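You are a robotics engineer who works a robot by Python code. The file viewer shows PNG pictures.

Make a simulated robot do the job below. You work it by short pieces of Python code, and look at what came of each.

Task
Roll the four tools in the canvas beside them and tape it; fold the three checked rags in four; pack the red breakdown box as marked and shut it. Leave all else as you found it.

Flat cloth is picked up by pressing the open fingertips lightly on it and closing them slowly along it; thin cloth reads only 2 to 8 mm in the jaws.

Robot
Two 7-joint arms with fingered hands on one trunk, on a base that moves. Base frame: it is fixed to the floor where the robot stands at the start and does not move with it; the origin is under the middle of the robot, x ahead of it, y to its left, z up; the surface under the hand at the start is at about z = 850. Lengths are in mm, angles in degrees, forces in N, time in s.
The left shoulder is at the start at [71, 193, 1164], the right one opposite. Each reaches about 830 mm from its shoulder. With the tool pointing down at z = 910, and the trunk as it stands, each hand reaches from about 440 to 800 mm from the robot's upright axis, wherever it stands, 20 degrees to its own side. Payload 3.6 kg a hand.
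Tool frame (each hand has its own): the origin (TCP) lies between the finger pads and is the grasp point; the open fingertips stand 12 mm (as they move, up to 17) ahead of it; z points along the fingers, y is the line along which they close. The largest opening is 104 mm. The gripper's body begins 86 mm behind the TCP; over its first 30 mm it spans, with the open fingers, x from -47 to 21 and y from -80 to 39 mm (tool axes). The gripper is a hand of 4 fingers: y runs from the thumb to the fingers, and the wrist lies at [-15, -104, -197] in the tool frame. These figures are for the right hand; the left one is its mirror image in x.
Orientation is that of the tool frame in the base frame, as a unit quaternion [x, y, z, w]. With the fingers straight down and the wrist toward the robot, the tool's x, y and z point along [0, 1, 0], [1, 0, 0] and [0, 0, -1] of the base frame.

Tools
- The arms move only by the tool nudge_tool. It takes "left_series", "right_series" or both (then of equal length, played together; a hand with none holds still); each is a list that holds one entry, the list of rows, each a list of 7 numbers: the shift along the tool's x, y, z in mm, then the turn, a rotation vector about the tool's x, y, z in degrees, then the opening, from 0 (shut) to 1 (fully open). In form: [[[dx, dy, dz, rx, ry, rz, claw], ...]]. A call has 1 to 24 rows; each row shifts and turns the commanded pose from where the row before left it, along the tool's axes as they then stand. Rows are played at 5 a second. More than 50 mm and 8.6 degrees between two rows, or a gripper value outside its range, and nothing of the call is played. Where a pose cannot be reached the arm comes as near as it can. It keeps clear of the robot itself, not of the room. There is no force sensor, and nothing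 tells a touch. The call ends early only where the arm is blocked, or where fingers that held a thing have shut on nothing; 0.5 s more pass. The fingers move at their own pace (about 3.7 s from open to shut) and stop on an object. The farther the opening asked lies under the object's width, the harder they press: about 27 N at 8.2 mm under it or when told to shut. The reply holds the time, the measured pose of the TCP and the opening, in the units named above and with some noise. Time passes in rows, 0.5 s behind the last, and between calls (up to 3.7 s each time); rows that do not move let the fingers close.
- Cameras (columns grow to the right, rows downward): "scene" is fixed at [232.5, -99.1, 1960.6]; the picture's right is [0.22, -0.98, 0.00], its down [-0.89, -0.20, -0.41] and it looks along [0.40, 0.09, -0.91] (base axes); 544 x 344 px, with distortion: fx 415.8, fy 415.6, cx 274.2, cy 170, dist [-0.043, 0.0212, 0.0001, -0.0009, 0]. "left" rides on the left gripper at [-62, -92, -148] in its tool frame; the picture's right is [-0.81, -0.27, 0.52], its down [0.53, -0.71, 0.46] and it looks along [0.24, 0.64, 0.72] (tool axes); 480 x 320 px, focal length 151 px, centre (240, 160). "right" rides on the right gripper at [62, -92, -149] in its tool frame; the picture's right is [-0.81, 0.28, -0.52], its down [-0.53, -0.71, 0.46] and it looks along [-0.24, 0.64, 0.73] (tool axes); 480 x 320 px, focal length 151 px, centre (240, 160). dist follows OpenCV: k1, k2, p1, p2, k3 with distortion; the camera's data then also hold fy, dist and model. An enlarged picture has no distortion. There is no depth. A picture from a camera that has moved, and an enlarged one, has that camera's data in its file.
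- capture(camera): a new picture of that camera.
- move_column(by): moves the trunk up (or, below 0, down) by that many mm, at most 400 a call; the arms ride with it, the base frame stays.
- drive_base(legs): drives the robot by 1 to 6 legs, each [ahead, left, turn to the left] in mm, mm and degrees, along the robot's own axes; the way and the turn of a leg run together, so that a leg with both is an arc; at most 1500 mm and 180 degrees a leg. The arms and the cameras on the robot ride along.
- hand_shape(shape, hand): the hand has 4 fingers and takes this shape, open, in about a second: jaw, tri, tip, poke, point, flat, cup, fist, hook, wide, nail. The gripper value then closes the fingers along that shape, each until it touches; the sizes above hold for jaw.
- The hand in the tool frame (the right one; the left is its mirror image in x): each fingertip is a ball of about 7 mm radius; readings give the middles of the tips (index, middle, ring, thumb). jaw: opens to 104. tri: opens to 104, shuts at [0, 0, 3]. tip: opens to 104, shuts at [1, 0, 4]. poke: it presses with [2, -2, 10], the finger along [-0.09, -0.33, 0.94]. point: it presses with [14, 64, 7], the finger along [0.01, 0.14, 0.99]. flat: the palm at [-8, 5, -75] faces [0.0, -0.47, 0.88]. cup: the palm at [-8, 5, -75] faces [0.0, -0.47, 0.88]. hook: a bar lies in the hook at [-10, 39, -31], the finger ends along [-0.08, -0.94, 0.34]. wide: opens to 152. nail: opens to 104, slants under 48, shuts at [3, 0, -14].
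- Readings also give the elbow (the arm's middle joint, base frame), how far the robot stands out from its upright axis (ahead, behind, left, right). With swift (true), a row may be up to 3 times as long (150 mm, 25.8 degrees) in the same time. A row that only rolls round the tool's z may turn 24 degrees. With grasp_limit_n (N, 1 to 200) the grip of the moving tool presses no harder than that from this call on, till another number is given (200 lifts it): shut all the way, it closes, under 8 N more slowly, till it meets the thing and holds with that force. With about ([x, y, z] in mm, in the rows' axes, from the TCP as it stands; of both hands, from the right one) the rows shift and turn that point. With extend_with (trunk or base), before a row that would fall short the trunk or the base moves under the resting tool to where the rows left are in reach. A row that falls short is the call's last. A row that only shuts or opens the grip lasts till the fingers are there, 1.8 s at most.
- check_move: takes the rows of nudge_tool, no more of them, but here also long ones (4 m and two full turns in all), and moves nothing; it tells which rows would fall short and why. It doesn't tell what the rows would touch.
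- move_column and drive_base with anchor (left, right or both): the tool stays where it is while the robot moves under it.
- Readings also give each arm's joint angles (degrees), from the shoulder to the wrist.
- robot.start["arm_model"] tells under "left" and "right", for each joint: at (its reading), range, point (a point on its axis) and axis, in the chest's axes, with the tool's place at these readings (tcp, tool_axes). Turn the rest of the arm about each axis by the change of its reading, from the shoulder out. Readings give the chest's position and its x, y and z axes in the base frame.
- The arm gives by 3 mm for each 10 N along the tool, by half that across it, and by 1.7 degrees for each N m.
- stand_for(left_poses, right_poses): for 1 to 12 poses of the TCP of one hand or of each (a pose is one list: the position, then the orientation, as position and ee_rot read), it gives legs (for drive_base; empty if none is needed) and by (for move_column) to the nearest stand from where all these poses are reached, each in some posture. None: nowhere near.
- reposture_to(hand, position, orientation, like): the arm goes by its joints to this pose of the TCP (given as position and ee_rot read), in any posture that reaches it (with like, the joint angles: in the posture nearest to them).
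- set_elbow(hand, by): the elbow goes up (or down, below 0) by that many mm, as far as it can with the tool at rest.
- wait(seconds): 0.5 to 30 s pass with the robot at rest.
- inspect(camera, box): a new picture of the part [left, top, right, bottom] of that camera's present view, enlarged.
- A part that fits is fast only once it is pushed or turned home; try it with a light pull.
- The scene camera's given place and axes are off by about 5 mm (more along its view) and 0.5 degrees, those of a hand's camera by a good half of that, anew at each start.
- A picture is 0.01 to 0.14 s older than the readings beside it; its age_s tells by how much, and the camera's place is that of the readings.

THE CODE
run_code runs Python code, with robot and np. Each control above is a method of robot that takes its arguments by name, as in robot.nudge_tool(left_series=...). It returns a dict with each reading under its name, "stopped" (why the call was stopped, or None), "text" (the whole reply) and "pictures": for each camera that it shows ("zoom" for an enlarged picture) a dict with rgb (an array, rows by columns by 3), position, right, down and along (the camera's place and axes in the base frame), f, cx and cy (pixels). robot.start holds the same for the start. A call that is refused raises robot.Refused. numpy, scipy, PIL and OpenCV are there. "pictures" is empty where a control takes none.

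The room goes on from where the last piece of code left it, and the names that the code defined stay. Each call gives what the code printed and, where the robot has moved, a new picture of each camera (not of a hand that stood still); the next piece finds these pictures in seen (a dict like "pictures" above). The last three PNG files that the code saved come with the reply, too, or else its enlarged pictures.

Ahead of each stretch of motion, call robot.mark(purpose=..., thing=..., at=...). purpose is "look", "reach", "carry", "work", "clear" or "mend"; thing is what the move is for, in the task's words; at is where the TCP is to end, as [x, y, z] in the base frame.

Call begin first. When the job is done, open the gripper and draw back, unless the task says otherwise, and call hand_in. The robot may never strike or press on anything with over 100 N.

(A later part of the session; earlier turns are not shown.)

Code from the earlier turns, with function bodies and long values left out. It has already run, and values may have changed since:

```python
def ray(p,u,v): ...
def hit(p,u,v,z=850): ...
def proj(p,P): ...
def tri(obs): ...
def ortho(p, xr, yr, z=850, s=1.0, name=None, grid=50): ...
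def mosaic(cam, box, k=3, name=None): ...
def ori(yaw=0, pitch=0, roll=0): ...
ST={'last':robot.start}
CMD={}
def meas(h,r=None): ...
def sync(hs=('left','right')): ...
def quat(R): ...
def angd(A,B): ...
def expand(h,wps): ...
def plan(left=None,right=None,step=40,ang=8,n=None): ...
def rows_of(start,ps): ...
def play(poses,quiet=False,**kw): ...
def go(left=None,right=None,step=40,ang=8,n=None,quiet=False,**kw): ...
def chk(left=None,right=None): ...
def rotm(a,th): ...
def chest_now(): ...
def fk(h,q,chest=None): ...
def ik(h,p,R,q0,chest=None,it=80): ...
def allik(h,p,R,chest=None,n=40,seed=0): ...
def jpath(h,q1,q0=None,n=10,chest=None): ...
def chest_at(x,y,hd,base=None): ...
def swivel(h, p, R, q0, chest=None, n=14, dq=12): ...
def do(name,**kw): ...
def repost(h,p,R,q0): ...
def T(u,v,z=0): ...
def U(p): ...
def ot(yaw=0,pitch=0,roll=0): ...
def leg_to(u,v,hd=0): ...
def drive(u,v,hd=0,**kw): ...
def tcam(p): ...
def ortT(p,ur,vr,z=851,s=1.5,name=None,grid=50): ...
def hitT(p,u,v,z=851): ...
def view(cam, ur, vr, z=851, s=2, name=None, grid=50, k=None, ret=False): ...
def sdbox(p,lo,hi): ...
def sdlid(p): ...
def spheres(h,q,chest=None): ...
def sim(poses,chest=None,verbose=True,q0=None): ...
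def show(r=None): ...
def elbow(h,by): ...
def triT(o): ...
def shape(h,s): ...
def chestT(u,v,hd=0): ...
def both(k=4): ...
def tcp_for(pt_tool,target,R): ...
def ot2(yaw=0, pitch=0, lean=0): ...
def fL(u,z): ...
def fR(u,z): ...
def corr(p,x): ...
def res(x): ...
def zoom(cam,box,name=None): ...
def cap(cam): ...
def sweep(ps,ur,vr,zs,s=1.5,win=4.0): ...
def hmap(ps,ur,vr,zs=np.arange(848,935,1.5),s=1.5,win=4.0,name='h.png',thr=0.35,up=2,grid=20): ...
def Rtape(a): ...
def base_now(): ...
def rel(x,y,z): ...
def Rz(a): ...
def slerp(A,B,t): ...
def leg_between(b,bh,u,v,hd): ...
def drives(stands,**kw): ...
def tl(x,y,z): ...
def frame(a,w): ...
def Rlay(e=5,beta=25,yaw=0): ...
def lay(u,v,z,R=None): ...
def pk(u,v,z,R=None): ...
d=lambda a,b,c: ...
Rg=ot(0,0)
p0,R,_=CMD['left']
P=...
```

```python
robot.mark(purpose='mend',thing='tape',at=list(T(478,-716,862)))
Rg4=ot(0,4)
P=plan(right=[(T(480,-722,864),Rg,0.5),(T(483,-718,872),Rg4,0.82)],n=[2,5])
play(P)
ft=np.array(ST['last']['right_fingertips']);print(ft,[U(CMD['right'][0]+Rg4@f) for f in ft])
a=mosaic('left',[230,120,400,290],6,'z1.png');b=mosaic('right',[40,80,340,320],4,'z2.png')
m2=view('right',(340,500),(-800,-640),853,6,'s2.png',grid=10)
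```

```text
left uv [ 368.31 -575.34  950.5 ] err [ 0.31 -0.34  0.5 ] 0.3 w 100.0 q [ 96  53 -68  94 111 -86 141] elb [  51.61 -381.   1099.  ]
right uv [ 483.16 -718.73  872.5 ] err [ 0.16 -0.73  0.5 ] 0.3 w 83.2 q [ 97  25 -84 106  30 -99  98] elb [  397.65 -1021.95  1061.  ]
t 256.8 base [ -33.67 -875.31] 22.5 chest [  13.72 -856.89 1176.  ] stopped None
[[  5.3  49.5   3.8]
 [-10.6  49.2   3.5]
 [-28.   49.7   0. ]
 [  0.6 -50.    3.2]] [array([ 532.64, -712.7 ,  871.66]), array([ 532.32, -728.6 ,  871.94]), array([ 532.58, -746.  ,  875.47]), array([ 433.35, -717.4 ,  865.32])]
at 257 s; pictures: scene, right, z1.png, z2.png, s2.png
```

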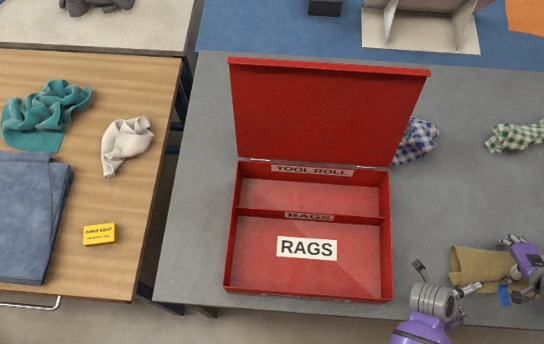

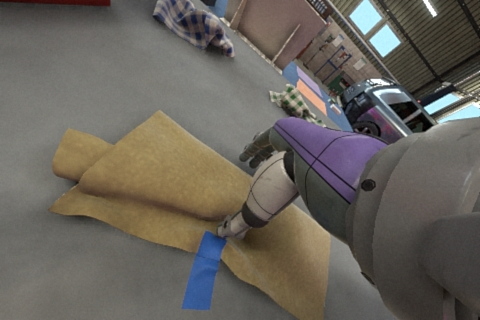

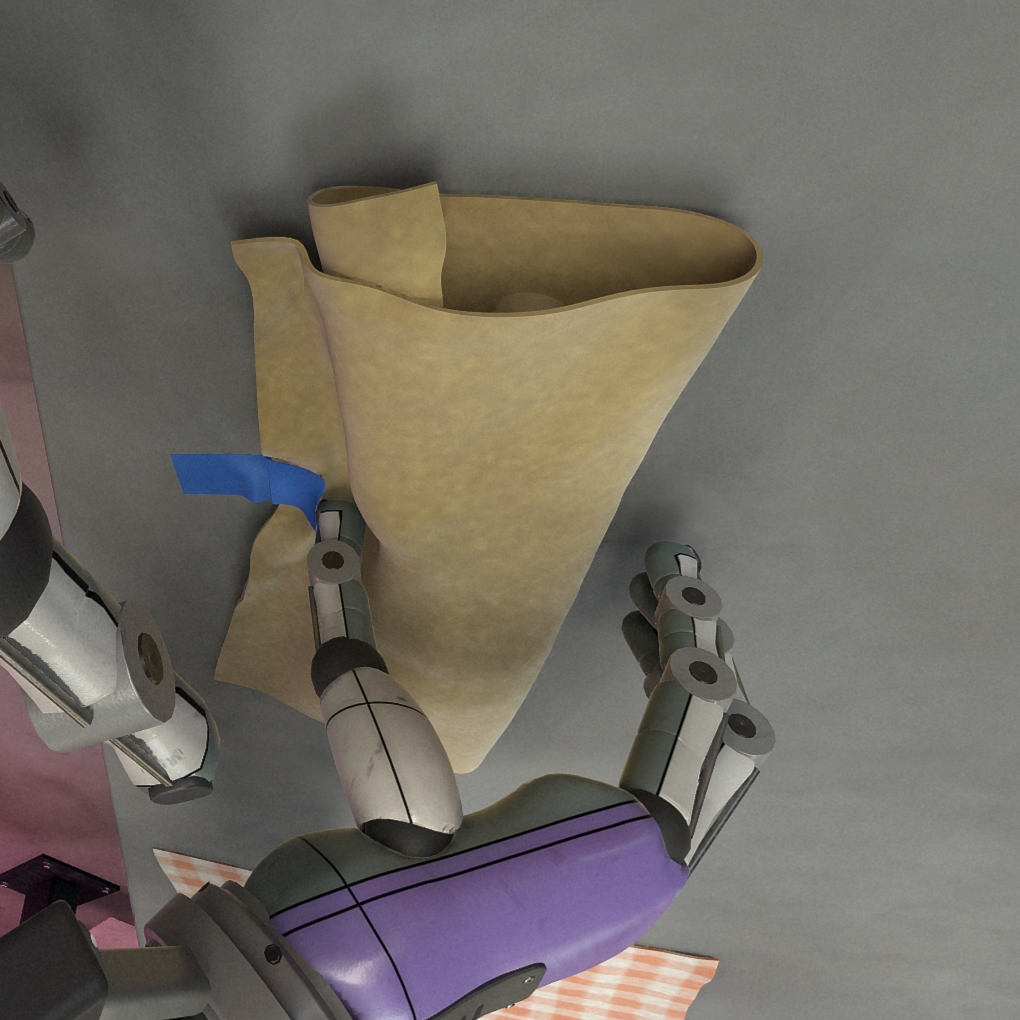

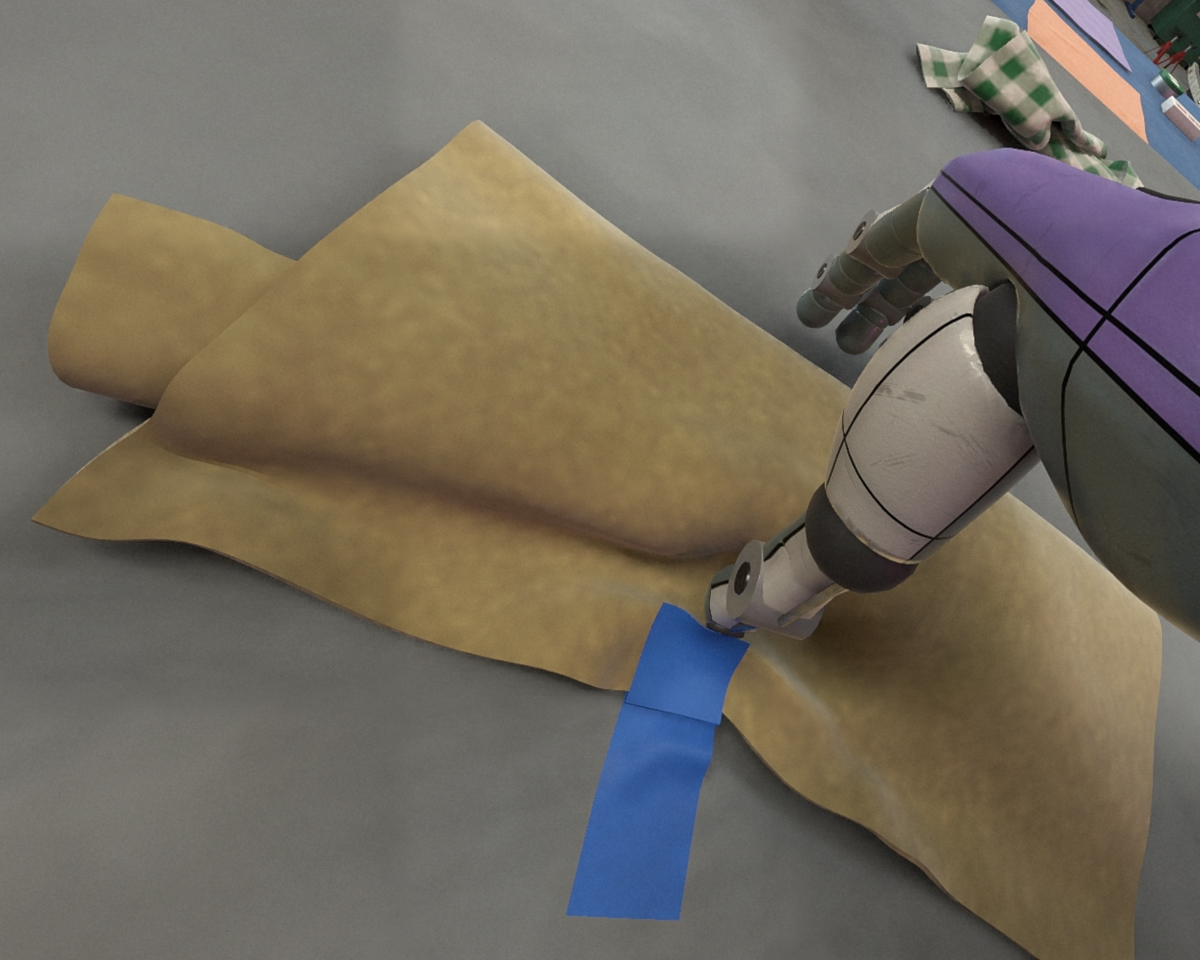

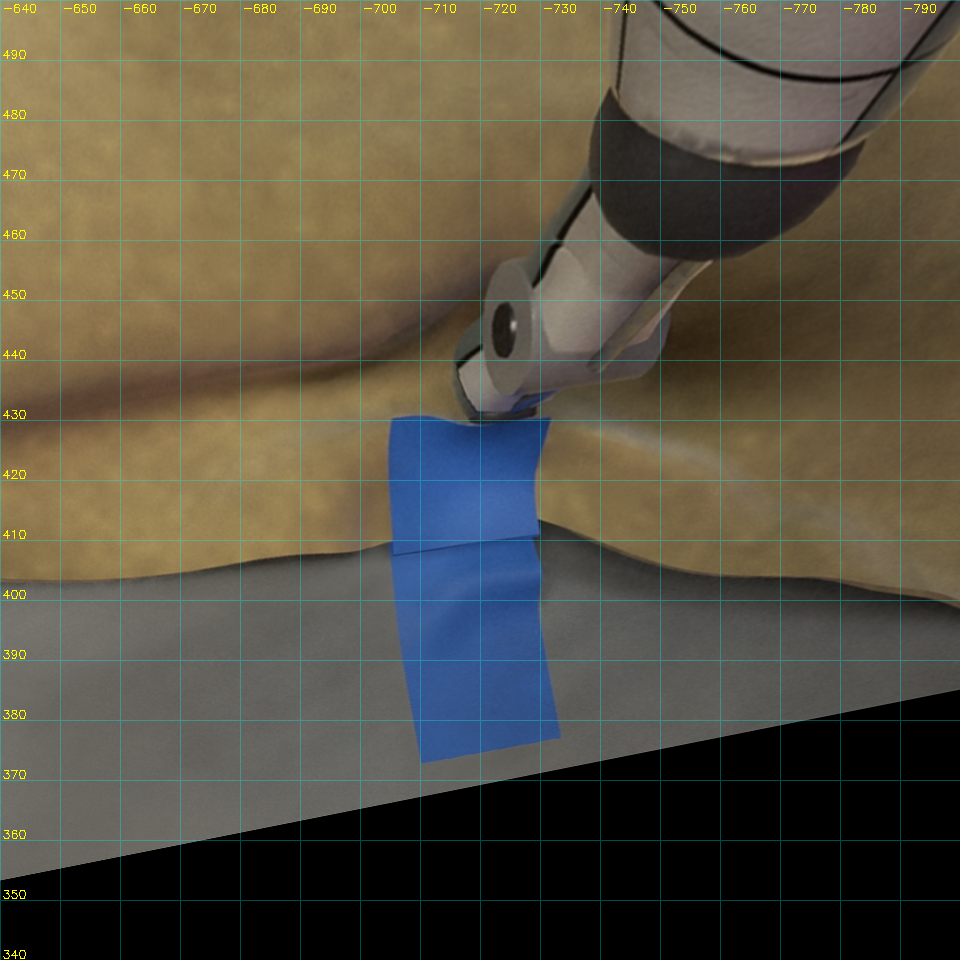

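```python
th=np.array([0.6,-50,3.2])
def thb(u,v,z,R=Rg4,c=0.82): return (T(u,v,z)-R@th,R,c)
robot.mark(purpose='work',thing='tape',at=list(thb(425,-722,856)[0]))
P=plan(right=[thb(433,-717,871),thb(425,-711,871),thb(425,-711,860),thb(425,-711,855.5),thb(425,-711,855.5)],n=[1,1,1,1,2])
play(P);print(ST['last']['right_fingertips'])
m2=view('right',(340,500),(-800,-640),853,6,'s2.png',grid=10)
a=mosaic('left',[230,120,400,290],6,'z1.png')
```

```text
left uv [ 368.19 -575.43  950.5 ] err [ 0.19 -0.43  0.5 ] 0.3 w 100.0 q [ 96  53 -68  94 111 -86 141] elb [  51.61 -381.   1098.  ]
right uv [ 474.88 -711.92  865.2 ] err [ 0.23 -0.32  3.02] 0.3 w 81.7 q [  96   24  -85  106   30 -100   99] elb [  396.72 -1014.73  1058.  ]
t 258.6 base [ -33.67 -875.31] 22.5 chest [  13.69 -857.08 1175.3 ] stopped None
[[5.3, 49.5, 3.8], [-10.6, 49.2, 3.5], [-28.0, 49.7, 0.0], [-1.3, -50.1, 3.2]]
at 259 s; pictures: scene, right, s2.png, z1.png
```

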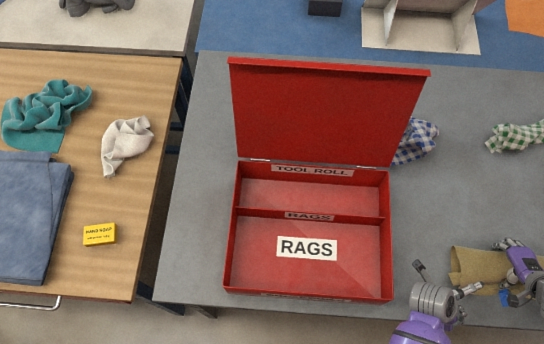

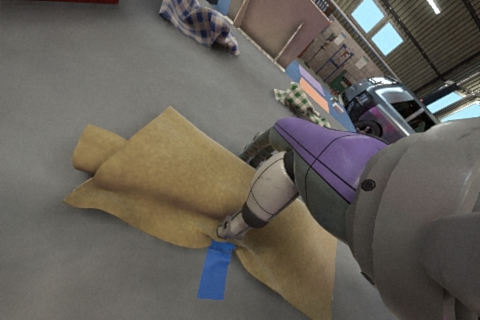

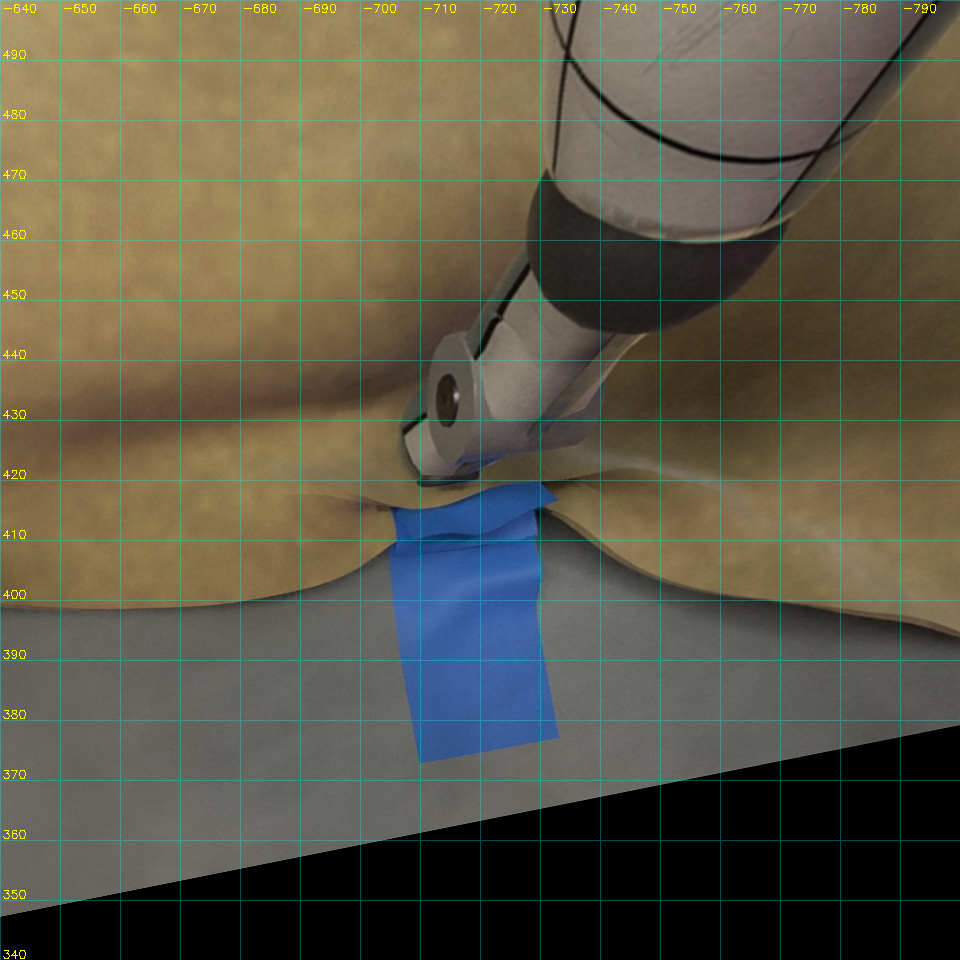

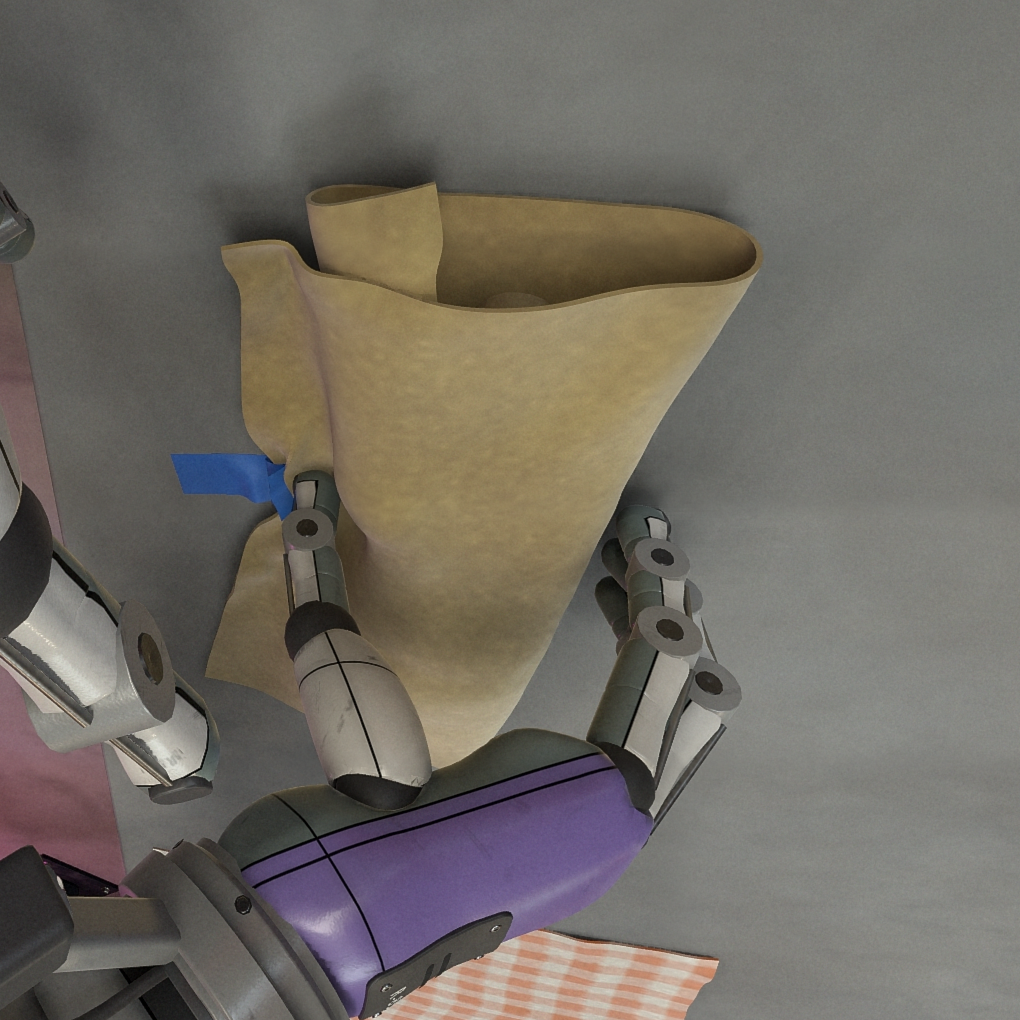

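```python
robot.mark(purpose='mend',thing='tape',at=list(thb(445,-712,856)[0]))
P=plan(right=[thb(444,-712,856.3)],n=[6])
play(P);print(ST['last']['right_fingertips'])
m2=view('right',(340,500),(-800,-640),853,6,'s2.png',grid=10)
a=mosaic('left',[230,120,400,290],6,'z1.png')
```

```text
left uv [ 368.  -575.4  950.7] err [-0.  -0.4  0.7] 0.1 w 100.0 q [ 96  53 -68  94 111 -86 141] elb [  51.61 -381.   1098.  ]
right uv [ 492.07 -712.59  864.5 ] err [-1.58  0.01  1.52] 0.5 w 84.4 q [ 97  24 -84 103  30 -97  97] elb [  398.4  -1017.01  1060.  ]
t 260.3 base [ -33.67 -875.31] 22.5 chest [  13.51 -856.96 1175.4 ] stopped None
[[5.3, 49.5, 3.8], [-10.6, 49.2, 3.5], [-28.0, 49.7, 0.0], [0.0, -52.2, 2.9]]
at 261 s; pictures: scene, right, s2.png, z1.png
```

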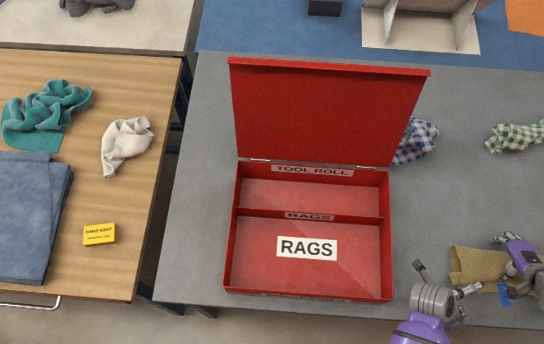

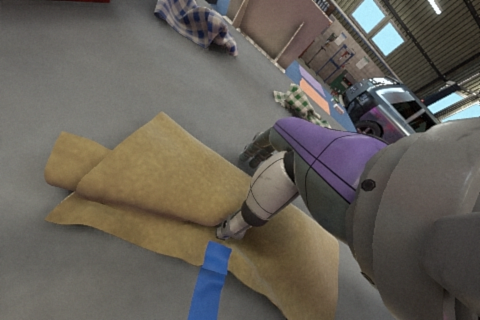

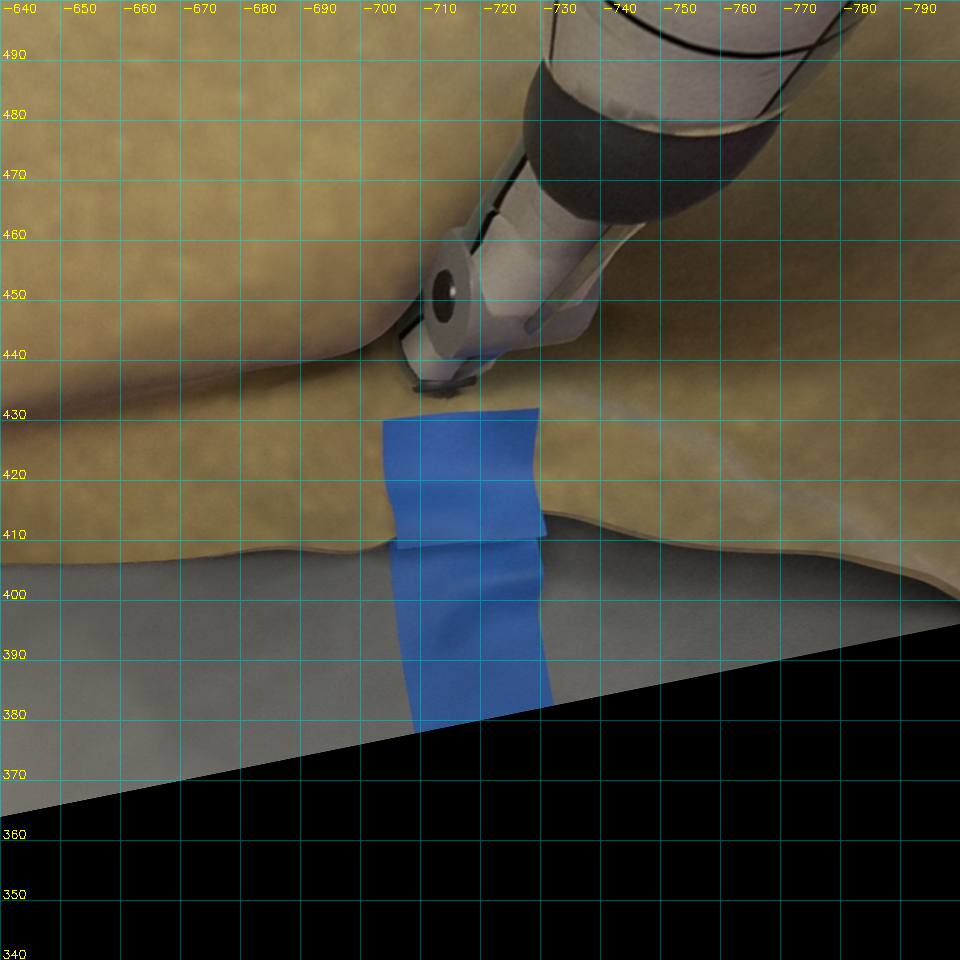

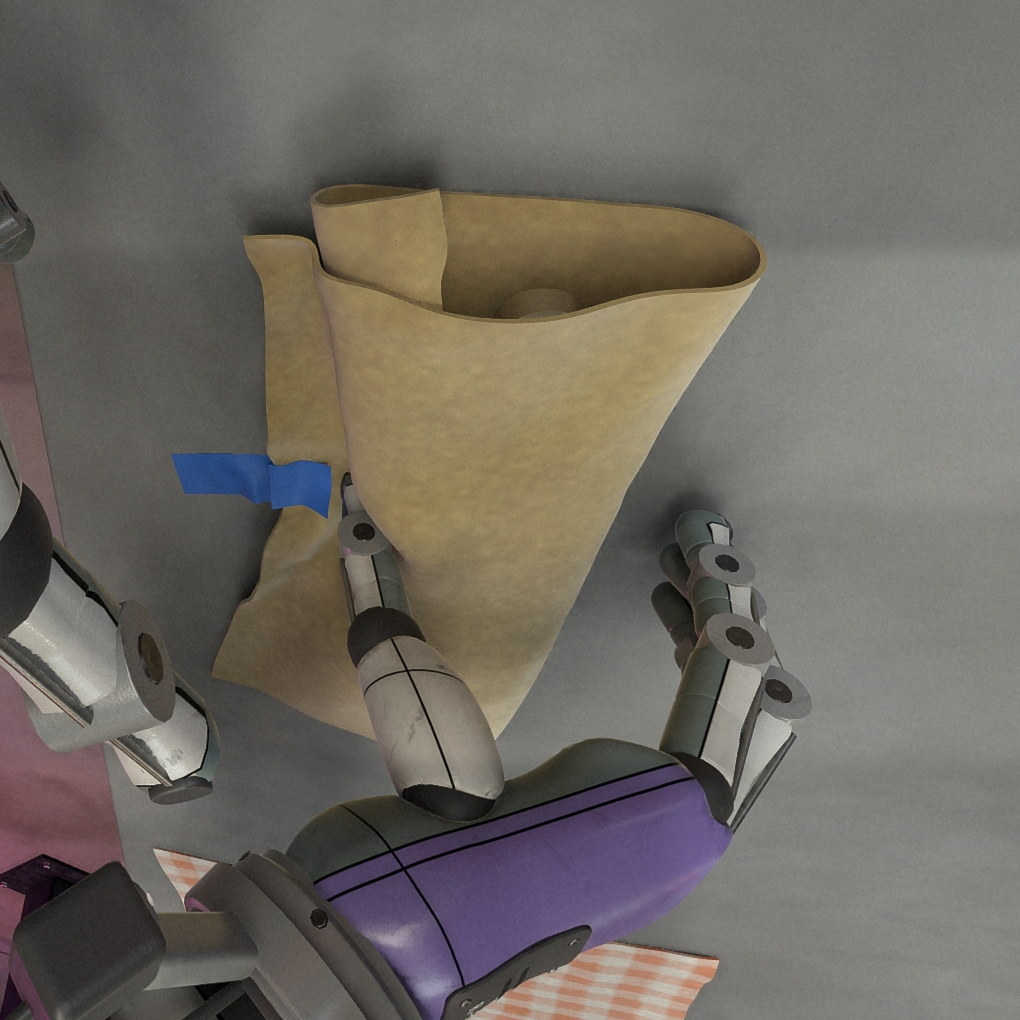

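```python
robot.mark(purpose='work',thing='tape',at=list(thb(424,-716,855)[0]))
P=plan(right=[thb(441,-713,866),thb(438,-715,882),thb(424,-716,882),thb(424,-716,861),thb(424,-716,855.3),thb(424,-716,855.3)],n=[1,1,1,2,1,2])
play(P);print(ST['last']['right_fingertips'])
m2=view('right',(340,500),(-800,-640),853,6,'s2.png',grid=10)
a=mosaic('left',[230,120,400,290],6,'z1.png')
```

```text
left uv [ 368.09 -575.41  950.6 ] err [ 0.09 -0.41  0.6 ] 0.3 w 100.0 q [ 96  53 -68  94 111 -86 141] elb [  51.61 -381.   1098.  ]
right uv [ 474.04 -716.85  865.2 ] err [ 0.38 -0.25  3.22] 0.4 w 84.8 q [  96   25  -85  107   30 -100   99] elb [  397.11 -1018.84  1057.  ]
t 262.5 base [ -33.57 -875.32] 22.5 chest [  13.61 -856.97 1175.3 ] stopped None
[[5.3, 49.5, 3.8], [-10.6, 49.2, 3.5], [-28.0, 49.7, 0.0], [-0.9, -50.7, 3.2]]
at 263 s; pictures: scene, right, s2.png, z1.png
```

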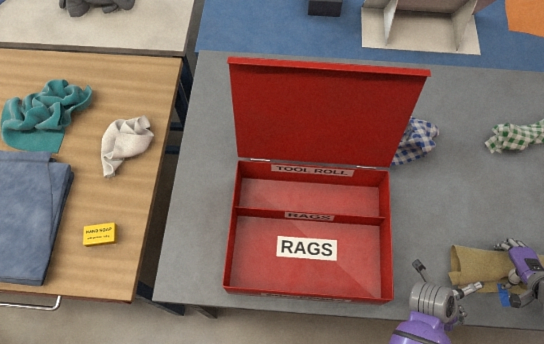

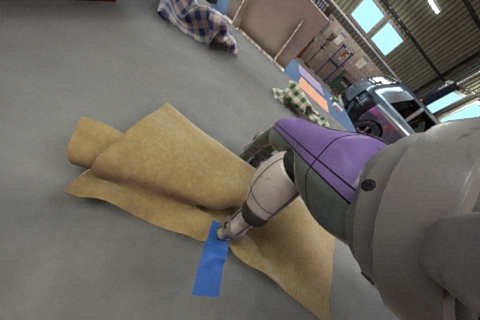

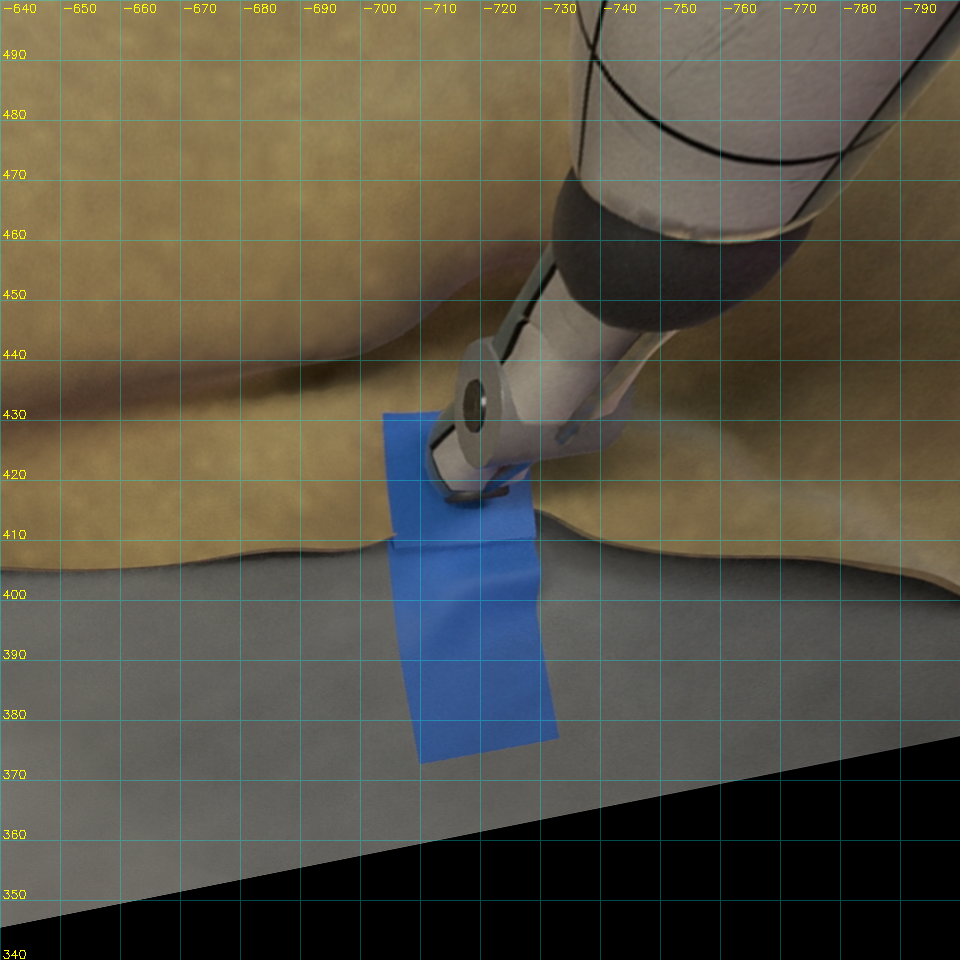

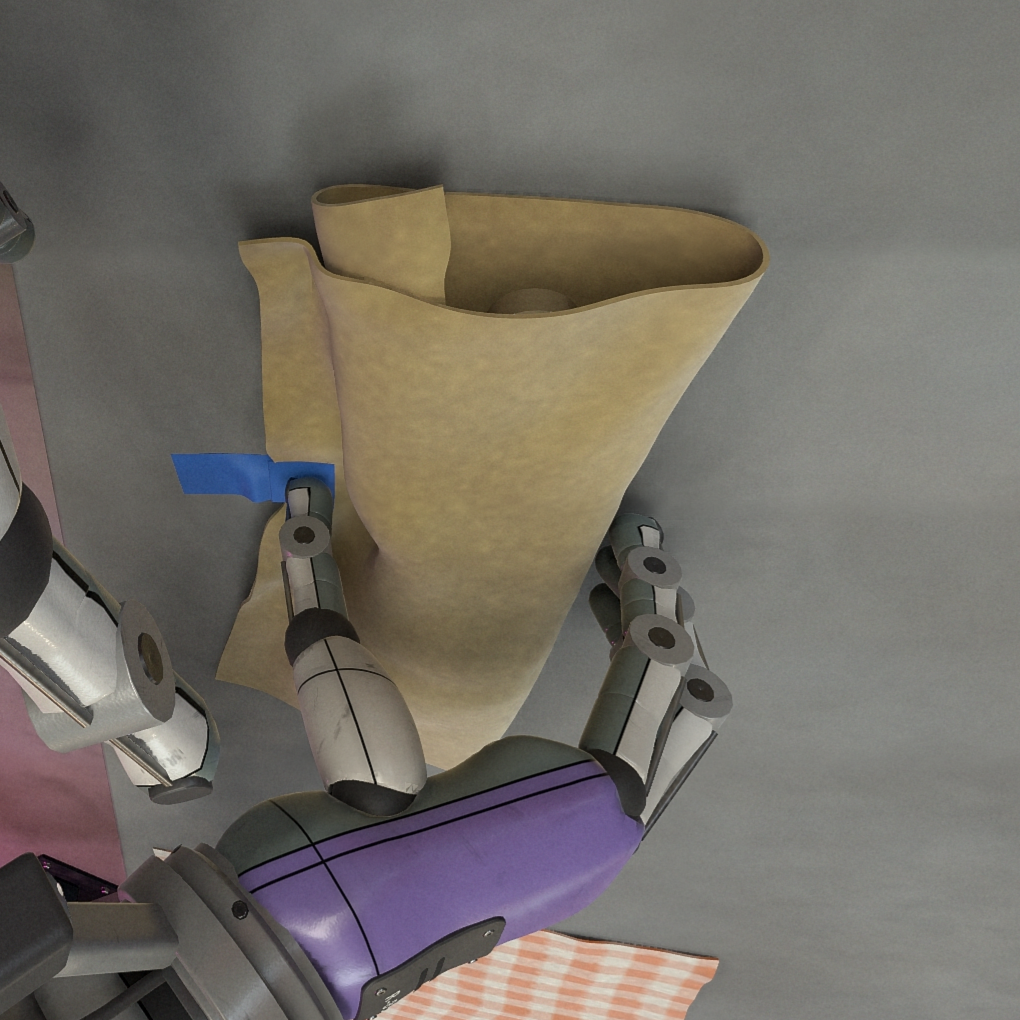

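```python
RL,RR=ot(-12,0),ot(12,0)
p0,R,_=CMD['left']
Lw=[(p0+d(8,-5,8),slerp(R,RL,0.15),1.0),(T(430,-620,945),slerp(R,RL,0.6),1.0),(T(468,-655,925),RL,1.0)]
Rw=[(T(474,-718,905),Rg4,0.9),(T(476,-765,925),ot(6,2),1.0),(T(476,-792,925),RR,1.0)]
P=plan(left=Lw,right=Rw)
res=sim(P)
P2=plan(left=Lw+[(T(468,-660,862),RL,1),(T(420,-660,950),RL,1),(T(500,-660,930),RL,1),(T(420,-660,862),RL,1)],right=Rw+[(T(476,-790,862),RR,1),(T(420,-790,950),RR,1),(T(500,-790,930),RR,1),(T(420,-790,862),RR,1)])
res=sim(P2)
for h in res: print(h,np.array([r[0] for r in res[h]]).min(0),np.array([r[0] for r in res[h]]).max(0))
```

```text
left rows 20 fail None {'box': (72, 'palm', 0), 'lid': (261, 'palm', 12), 'table': (85, 'palm', 0)} q [105.81  33.82 -81.91 103.49  57.8  -63.37  38.98] elb [ 149.   -431.16 1110.27]
right rows 20 fail None {'box': (239, 'cam', 0), 'lid': (354, 'palm', 1), 'table': (59, 'palm', 0)} q [100.51  43.14 -78.17 122.19  41.72 -93.56  84.13] elb [  395.86 -1116.06  1095.97]
arm-arm 11 18
left rows 31 fail None {'box': (72, 'palm', 0), 'lid': (261, 'palm', 12), 'table': (44, 'palm', 21)} q [ 98.02  38.92 -85.66 112.42  46.5  -60.37  46.11] elb [ 117.71 -418.37 1077.39]
right rows 31 fail None {'box': (239, 'cam', 0), 'lid': (354, 'palm', 1), 'table': (44, 'palm', 21)} q [ 92.17  40.75 -84.35 128.16  30.36 -96.06  93.21] elb [  385.52 -1108.6   1055.91]
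arm-arm 7 27
left [ 97.76  28.76 -85.66  92.09  46.5  -90.65  35.25] [107.26  51.38 -67.82 116.   108.5  -57.74 135.15]
right [  92.17   24.58  -84.35  107.62   30.36 -104.31   80.26] [101.73  43.14 -76.42 132.13  44.67 -87.6   98.94]
at 263 s; pictures: none, as the robot has not moved
```

```python
RL,RR=ot(-14,0),ot(14,0)
Lw=[(p0+d(8,-5,8),slerp(R,RL,0.15),1.0),(T(430,-620,945),slerp(R,RL,0.6),1.0),(T(468,-657,925),RL,1.0)]
Rw=[(T(474,-718,905),Rg4,0.9),(T(476,-770,925),ot(8,2),1.0),(T(476,-793,925),RR,1.0)]
P=plan(left=Lw,right=Rw);sim(P)
robot.mark(purpose='reach',thing='tool roll',at=list(T(468,-657,862)))
play(P)
shape('left','jaw')
a=cap('left');b=cap('right')
m2=view('right',(340,560),(-920,-560),860,3,'s2.png',grid=20)
m3=view('left',(340,560),(-920,-560),860,3,'s3.png',grid=20)
m=view('scene',(340,560),(-800,-560),860,3,'s.png',grid=20)
```

```text
left rows 20 fail None {'box': (72, 'palm', 1), 'lid': (260, 'palm', 12), 'table': (85, 'palm', 0)} q [105.39  33.75 -81.3  103.1   58.88 -62.81  36.29] elb [ 148.92 -431.5  1108.55]
right rows 20 fail None {'box': (239, 'cam', 0), 'lid': (354, 'palm', 1), 'table': (59, 'palm', 0)} q [100.65  44.06 -78.32 122.54  42.06 -91.84  82.33] elb [  394.74 -1120.77  1097.4 ]
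arm-arm 18 18
left uv [ 468.39 -657.23  924.9 ] err [ 0.39 -0.23 -0.1 ] 0.3 w 100.0 q [106  34 -82 103  60 -62  36] elb [ 150.19 -431.31 1111.  ]
right uv [ 475.95 -793.8   925.1 ] err [-0.05 -0.8   0.1 ] 0.2 w 101.4 q [100  44 -78 122  42 -92  82] elb [  393.73 -1121.49  1096.  ]
t 266.9 base [ -33.67 -875.31] 22.5 chest [  13.7  -856.98 1175.9 ] stopped None
left jaw 101.4 [[-6.5, 57.8, 3.0], [11.0, 52.8, 4.9], [27.3, 53.1, 1.7], [-0.3, -58.8, 1.2]]
at 268 s; pictures: scene, right, left, s2.png, s3.png, s.png
```

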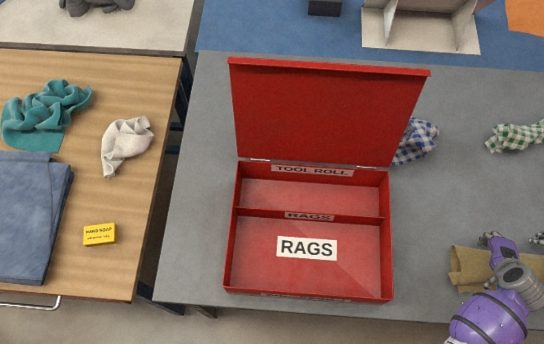

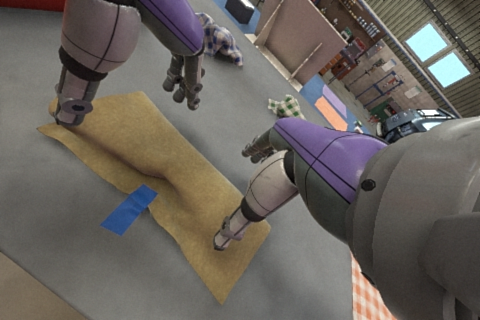

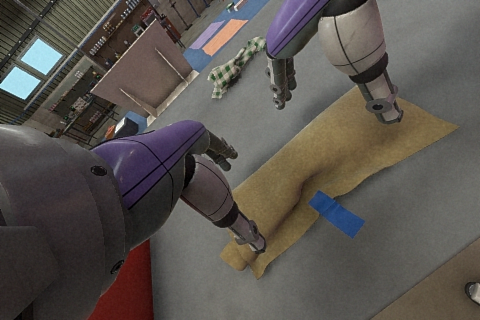

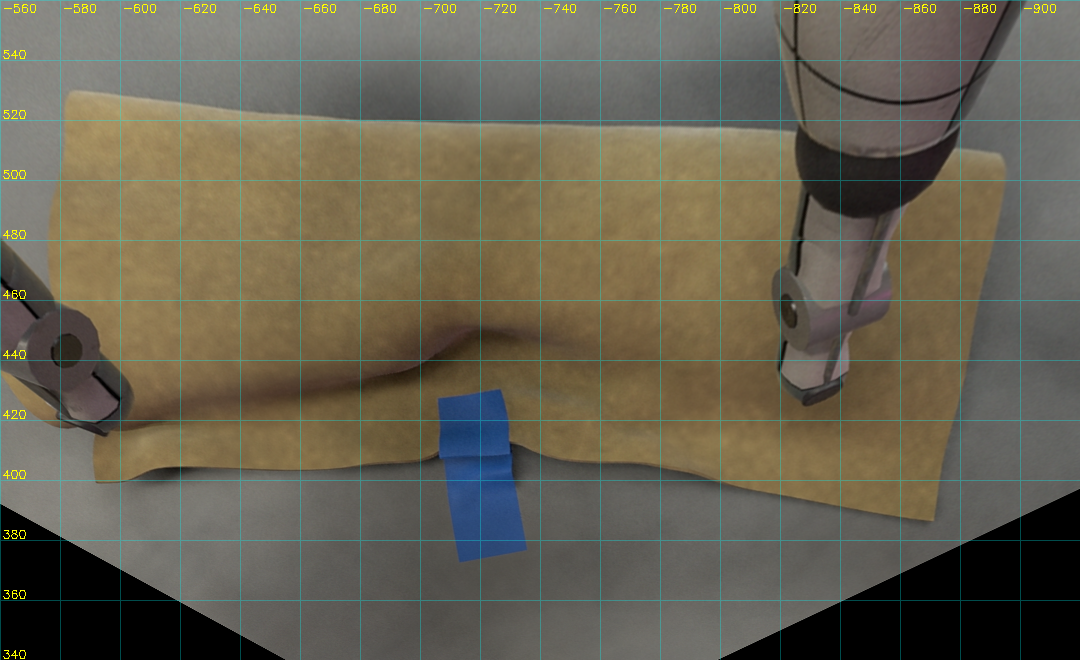

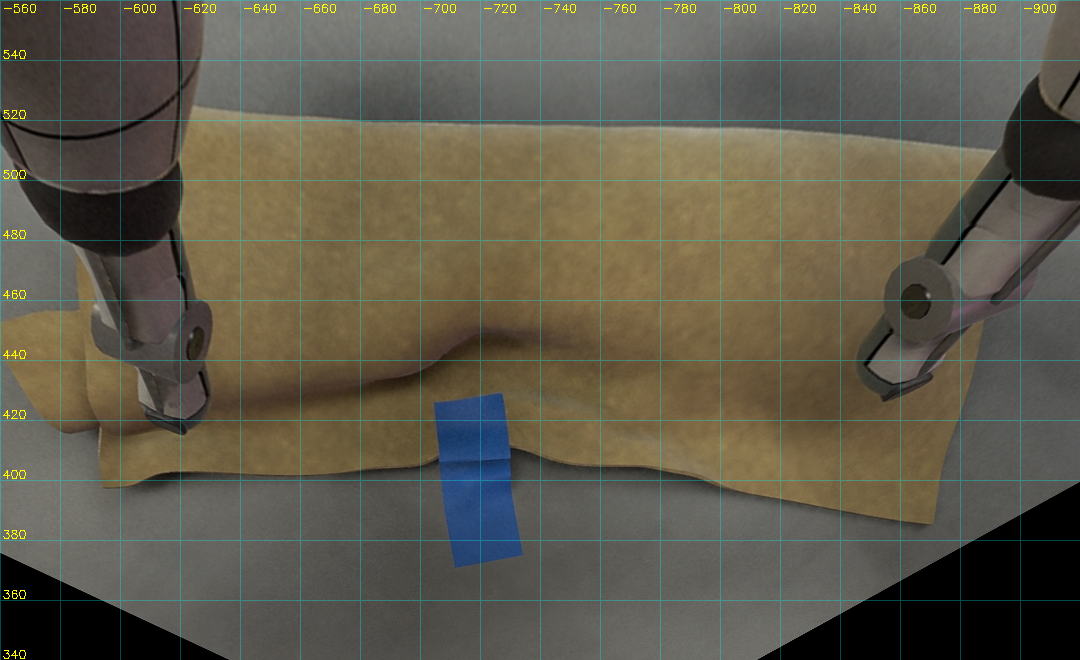

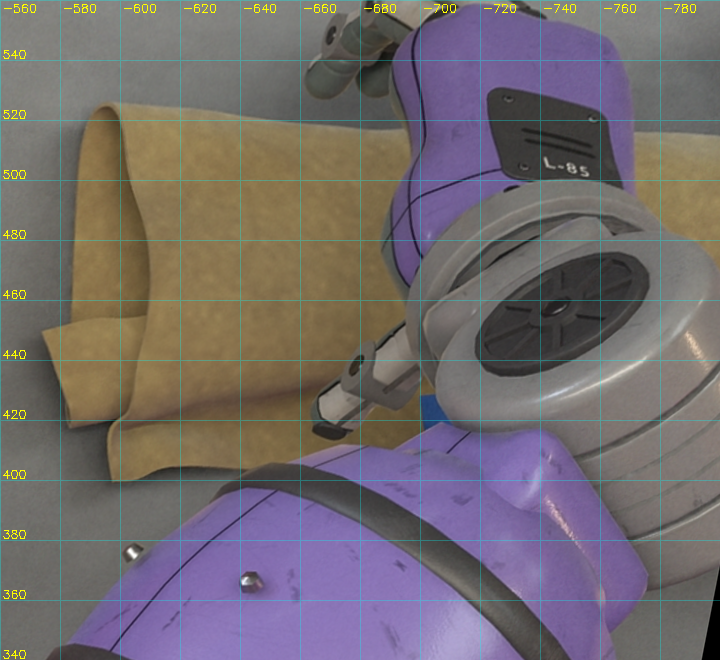

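```python
Lw=[(T(472,-657,885),RL,1.0),(T(472,-657,863),RL,1.0),(T(471,-657,863),RL,0.8),(T(470,-657,863),RL,0.45)]
Rw=[(T(476,-793,885),RR,1.0),(T(476,-793,863),RR,0.95),(T(474,-793,863),RR,0.7),(T(470,-793,863),RR,0.35)]
P=plan(left=Lw,right=Rw,n=[1,2,3,7]);sim(P)
play(P,grasp_limit_n=9)
for h in ('left','right'): print(ST['last'][h+'_fingertips'])
m2=view('right',(340,560),(-920,-560),860,3,'s2.png',grid=20)
m3=view('left',(340,560),(-920,-560),860,3,'s3.png',grid=20)
m=view('scene',(340,560),(-800,-560),860,3,'s.png',grid=20)
```

```text
left rows 14 fail None {'box': (130, 'forearm', 3), 'lid': (284, 'palm', 1), 'table': (45, 'palm', 5)} q [ 99.66  32.76 -84.81  99.47  52.62 -56.38  36.81] elb [ 146.23 -437.93 1080.17]
right rows 14 fail None {'box': (337, 'cam', 3), 'lid': (412, 'palm', 0), 'table': (45, 'palm', 4)} q [ 93.59  43.56 -82.39 120.39  33.03 -86.84  84.74] elb [  385.43 -1121.97  1067.17]
arm-arm 20 12
left uv [ 470.26 -656.91  863.2 ] err [0.26 0.09 0.2 ] 0.4 w 81.9 q [100  33 -85  99  53 -56  37] elb [ 147.17 -437.93 1081.  ]
right uv [ 470.75 -794.73  862.7 ] err [ 0.75 -1.73 -0.3 ] 0.2 w 47.7 q [ 94  44 -83 120  33 -87  85] elb [  385.37 -1123.26  1068.  ]
t 272.8 base [ -33.67 -875.31] 22.5 chest [  13.82 -856.9  1175.9 ] stopped None
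[[-5.3, 45.9, 5.2], [11.1, 44.8, 3.9], [26.5, 43.7, 0.3], [-0.8, -41.4, 4.5]]
[[6.2, 34.9, 3.7], [-11.2, 29.9, 3.6], [-26.6, 27.2, 0.6], [2.3, -27.6, 1.9]]
at 274 s; pictures: scene, right, left, s2.png, s3.png, s.png
```

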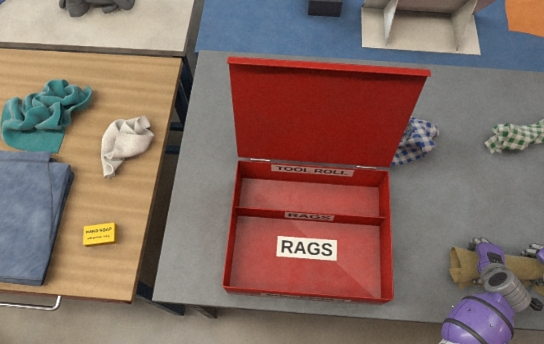

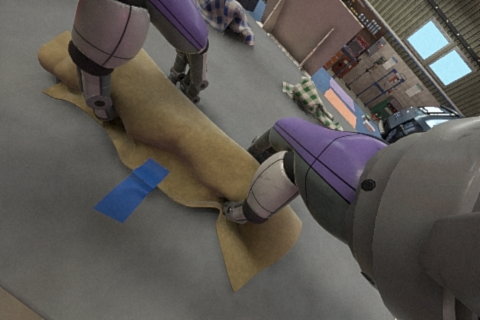

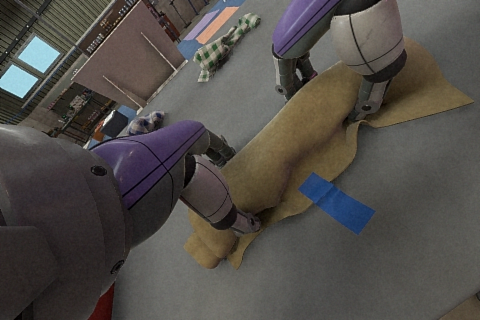

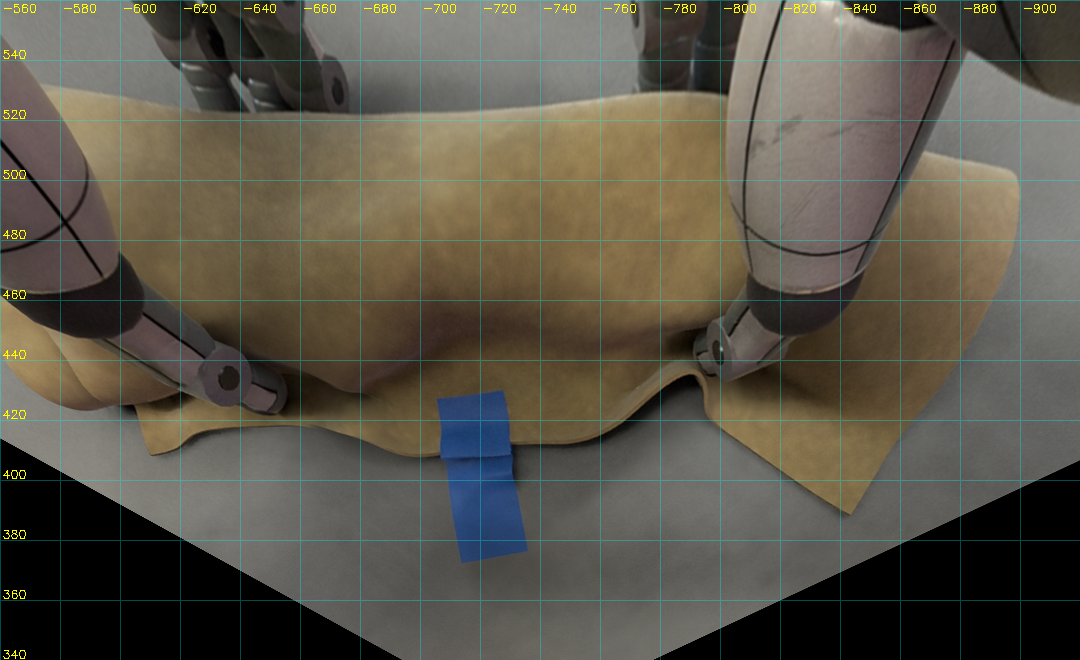

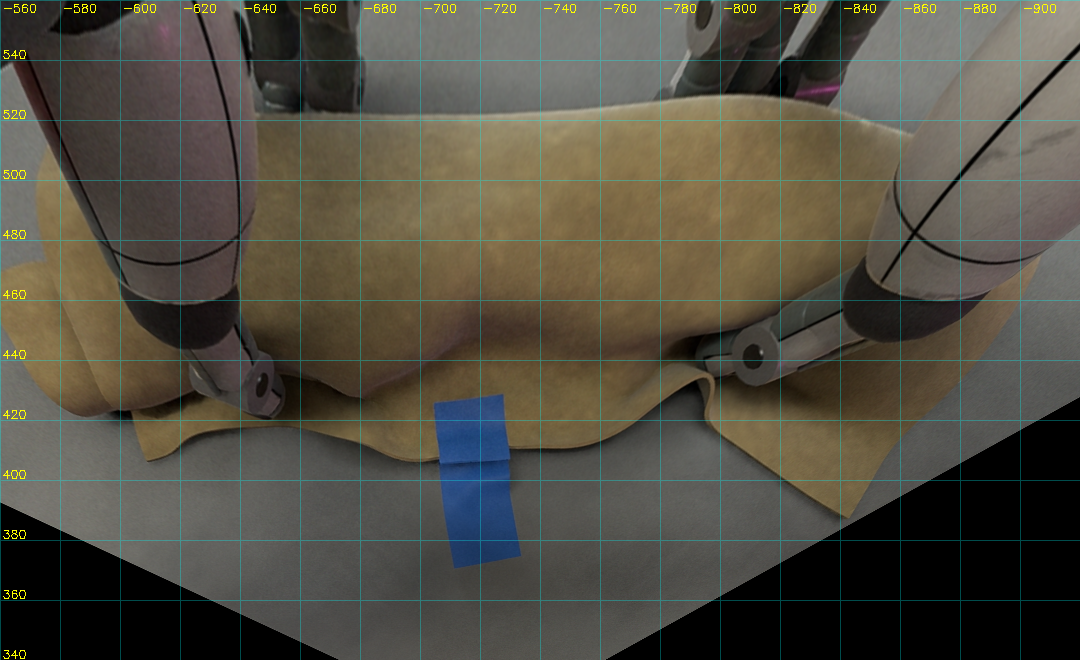

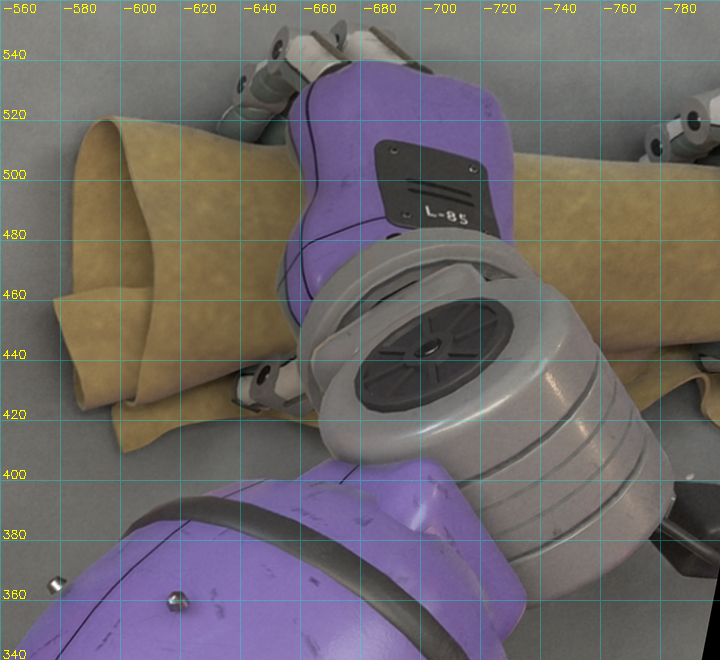

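```python
def two(u,z,dv=0,n=None,step=8,**kw):
    return plan(left=[(T(u,-657+dv,z),RL,0.3)],right=[(T(u,-793+dv,z),RR,0.2)],step=step,n=n)
robot.mark(purpose='work',thing='tape',at=list(T(455,-657,890)))
P=two(458,888,step=6)
play(P,grasp_limit_n=12)
for h in ('left','right'): print(ST['last'][h+'_fingertips'])
a=mosaic('left',[170,60,480,290],4,'z1.png');b=mosaic('right',[10,20,320,300],4,'z2.png')
```

```text
left uv [ 458.22 -656.91  887.1 ] err [ 0.22  0.09 -0.9 ] 0.4 w 26.2 q [102  35 -84 104  55 -60  38] elb [ 140.31 -429.81 1091.  ]
right uv [ 458.66 -794.42  888.3 ] err [ 0.66 -1.42  0.3 ] 0.1 w 28.3 q [ 96  44 -80 124  36 -91  85] elb [  388.48 -1122.72  1076.  ]
t 275.3 base [ -33.67 -875.31] 22.5 chest [  13.93 -856.82 1175.9 ] stopped None
[[-6.6, 19.9, 4.0], [10.6, 20.6, 3.1], [27.0, 18.5, 0.3], [-1.2, -16.3, 2.4]]
[[6.6, 24.6, 4.1], [-11.0, 20.0, 2.6], [-27.1, 18.3, -0.5], [1.5, -15.7, 2.9]]
at 276 s; pictures: scene, right, left, z1.png, z2.png
```

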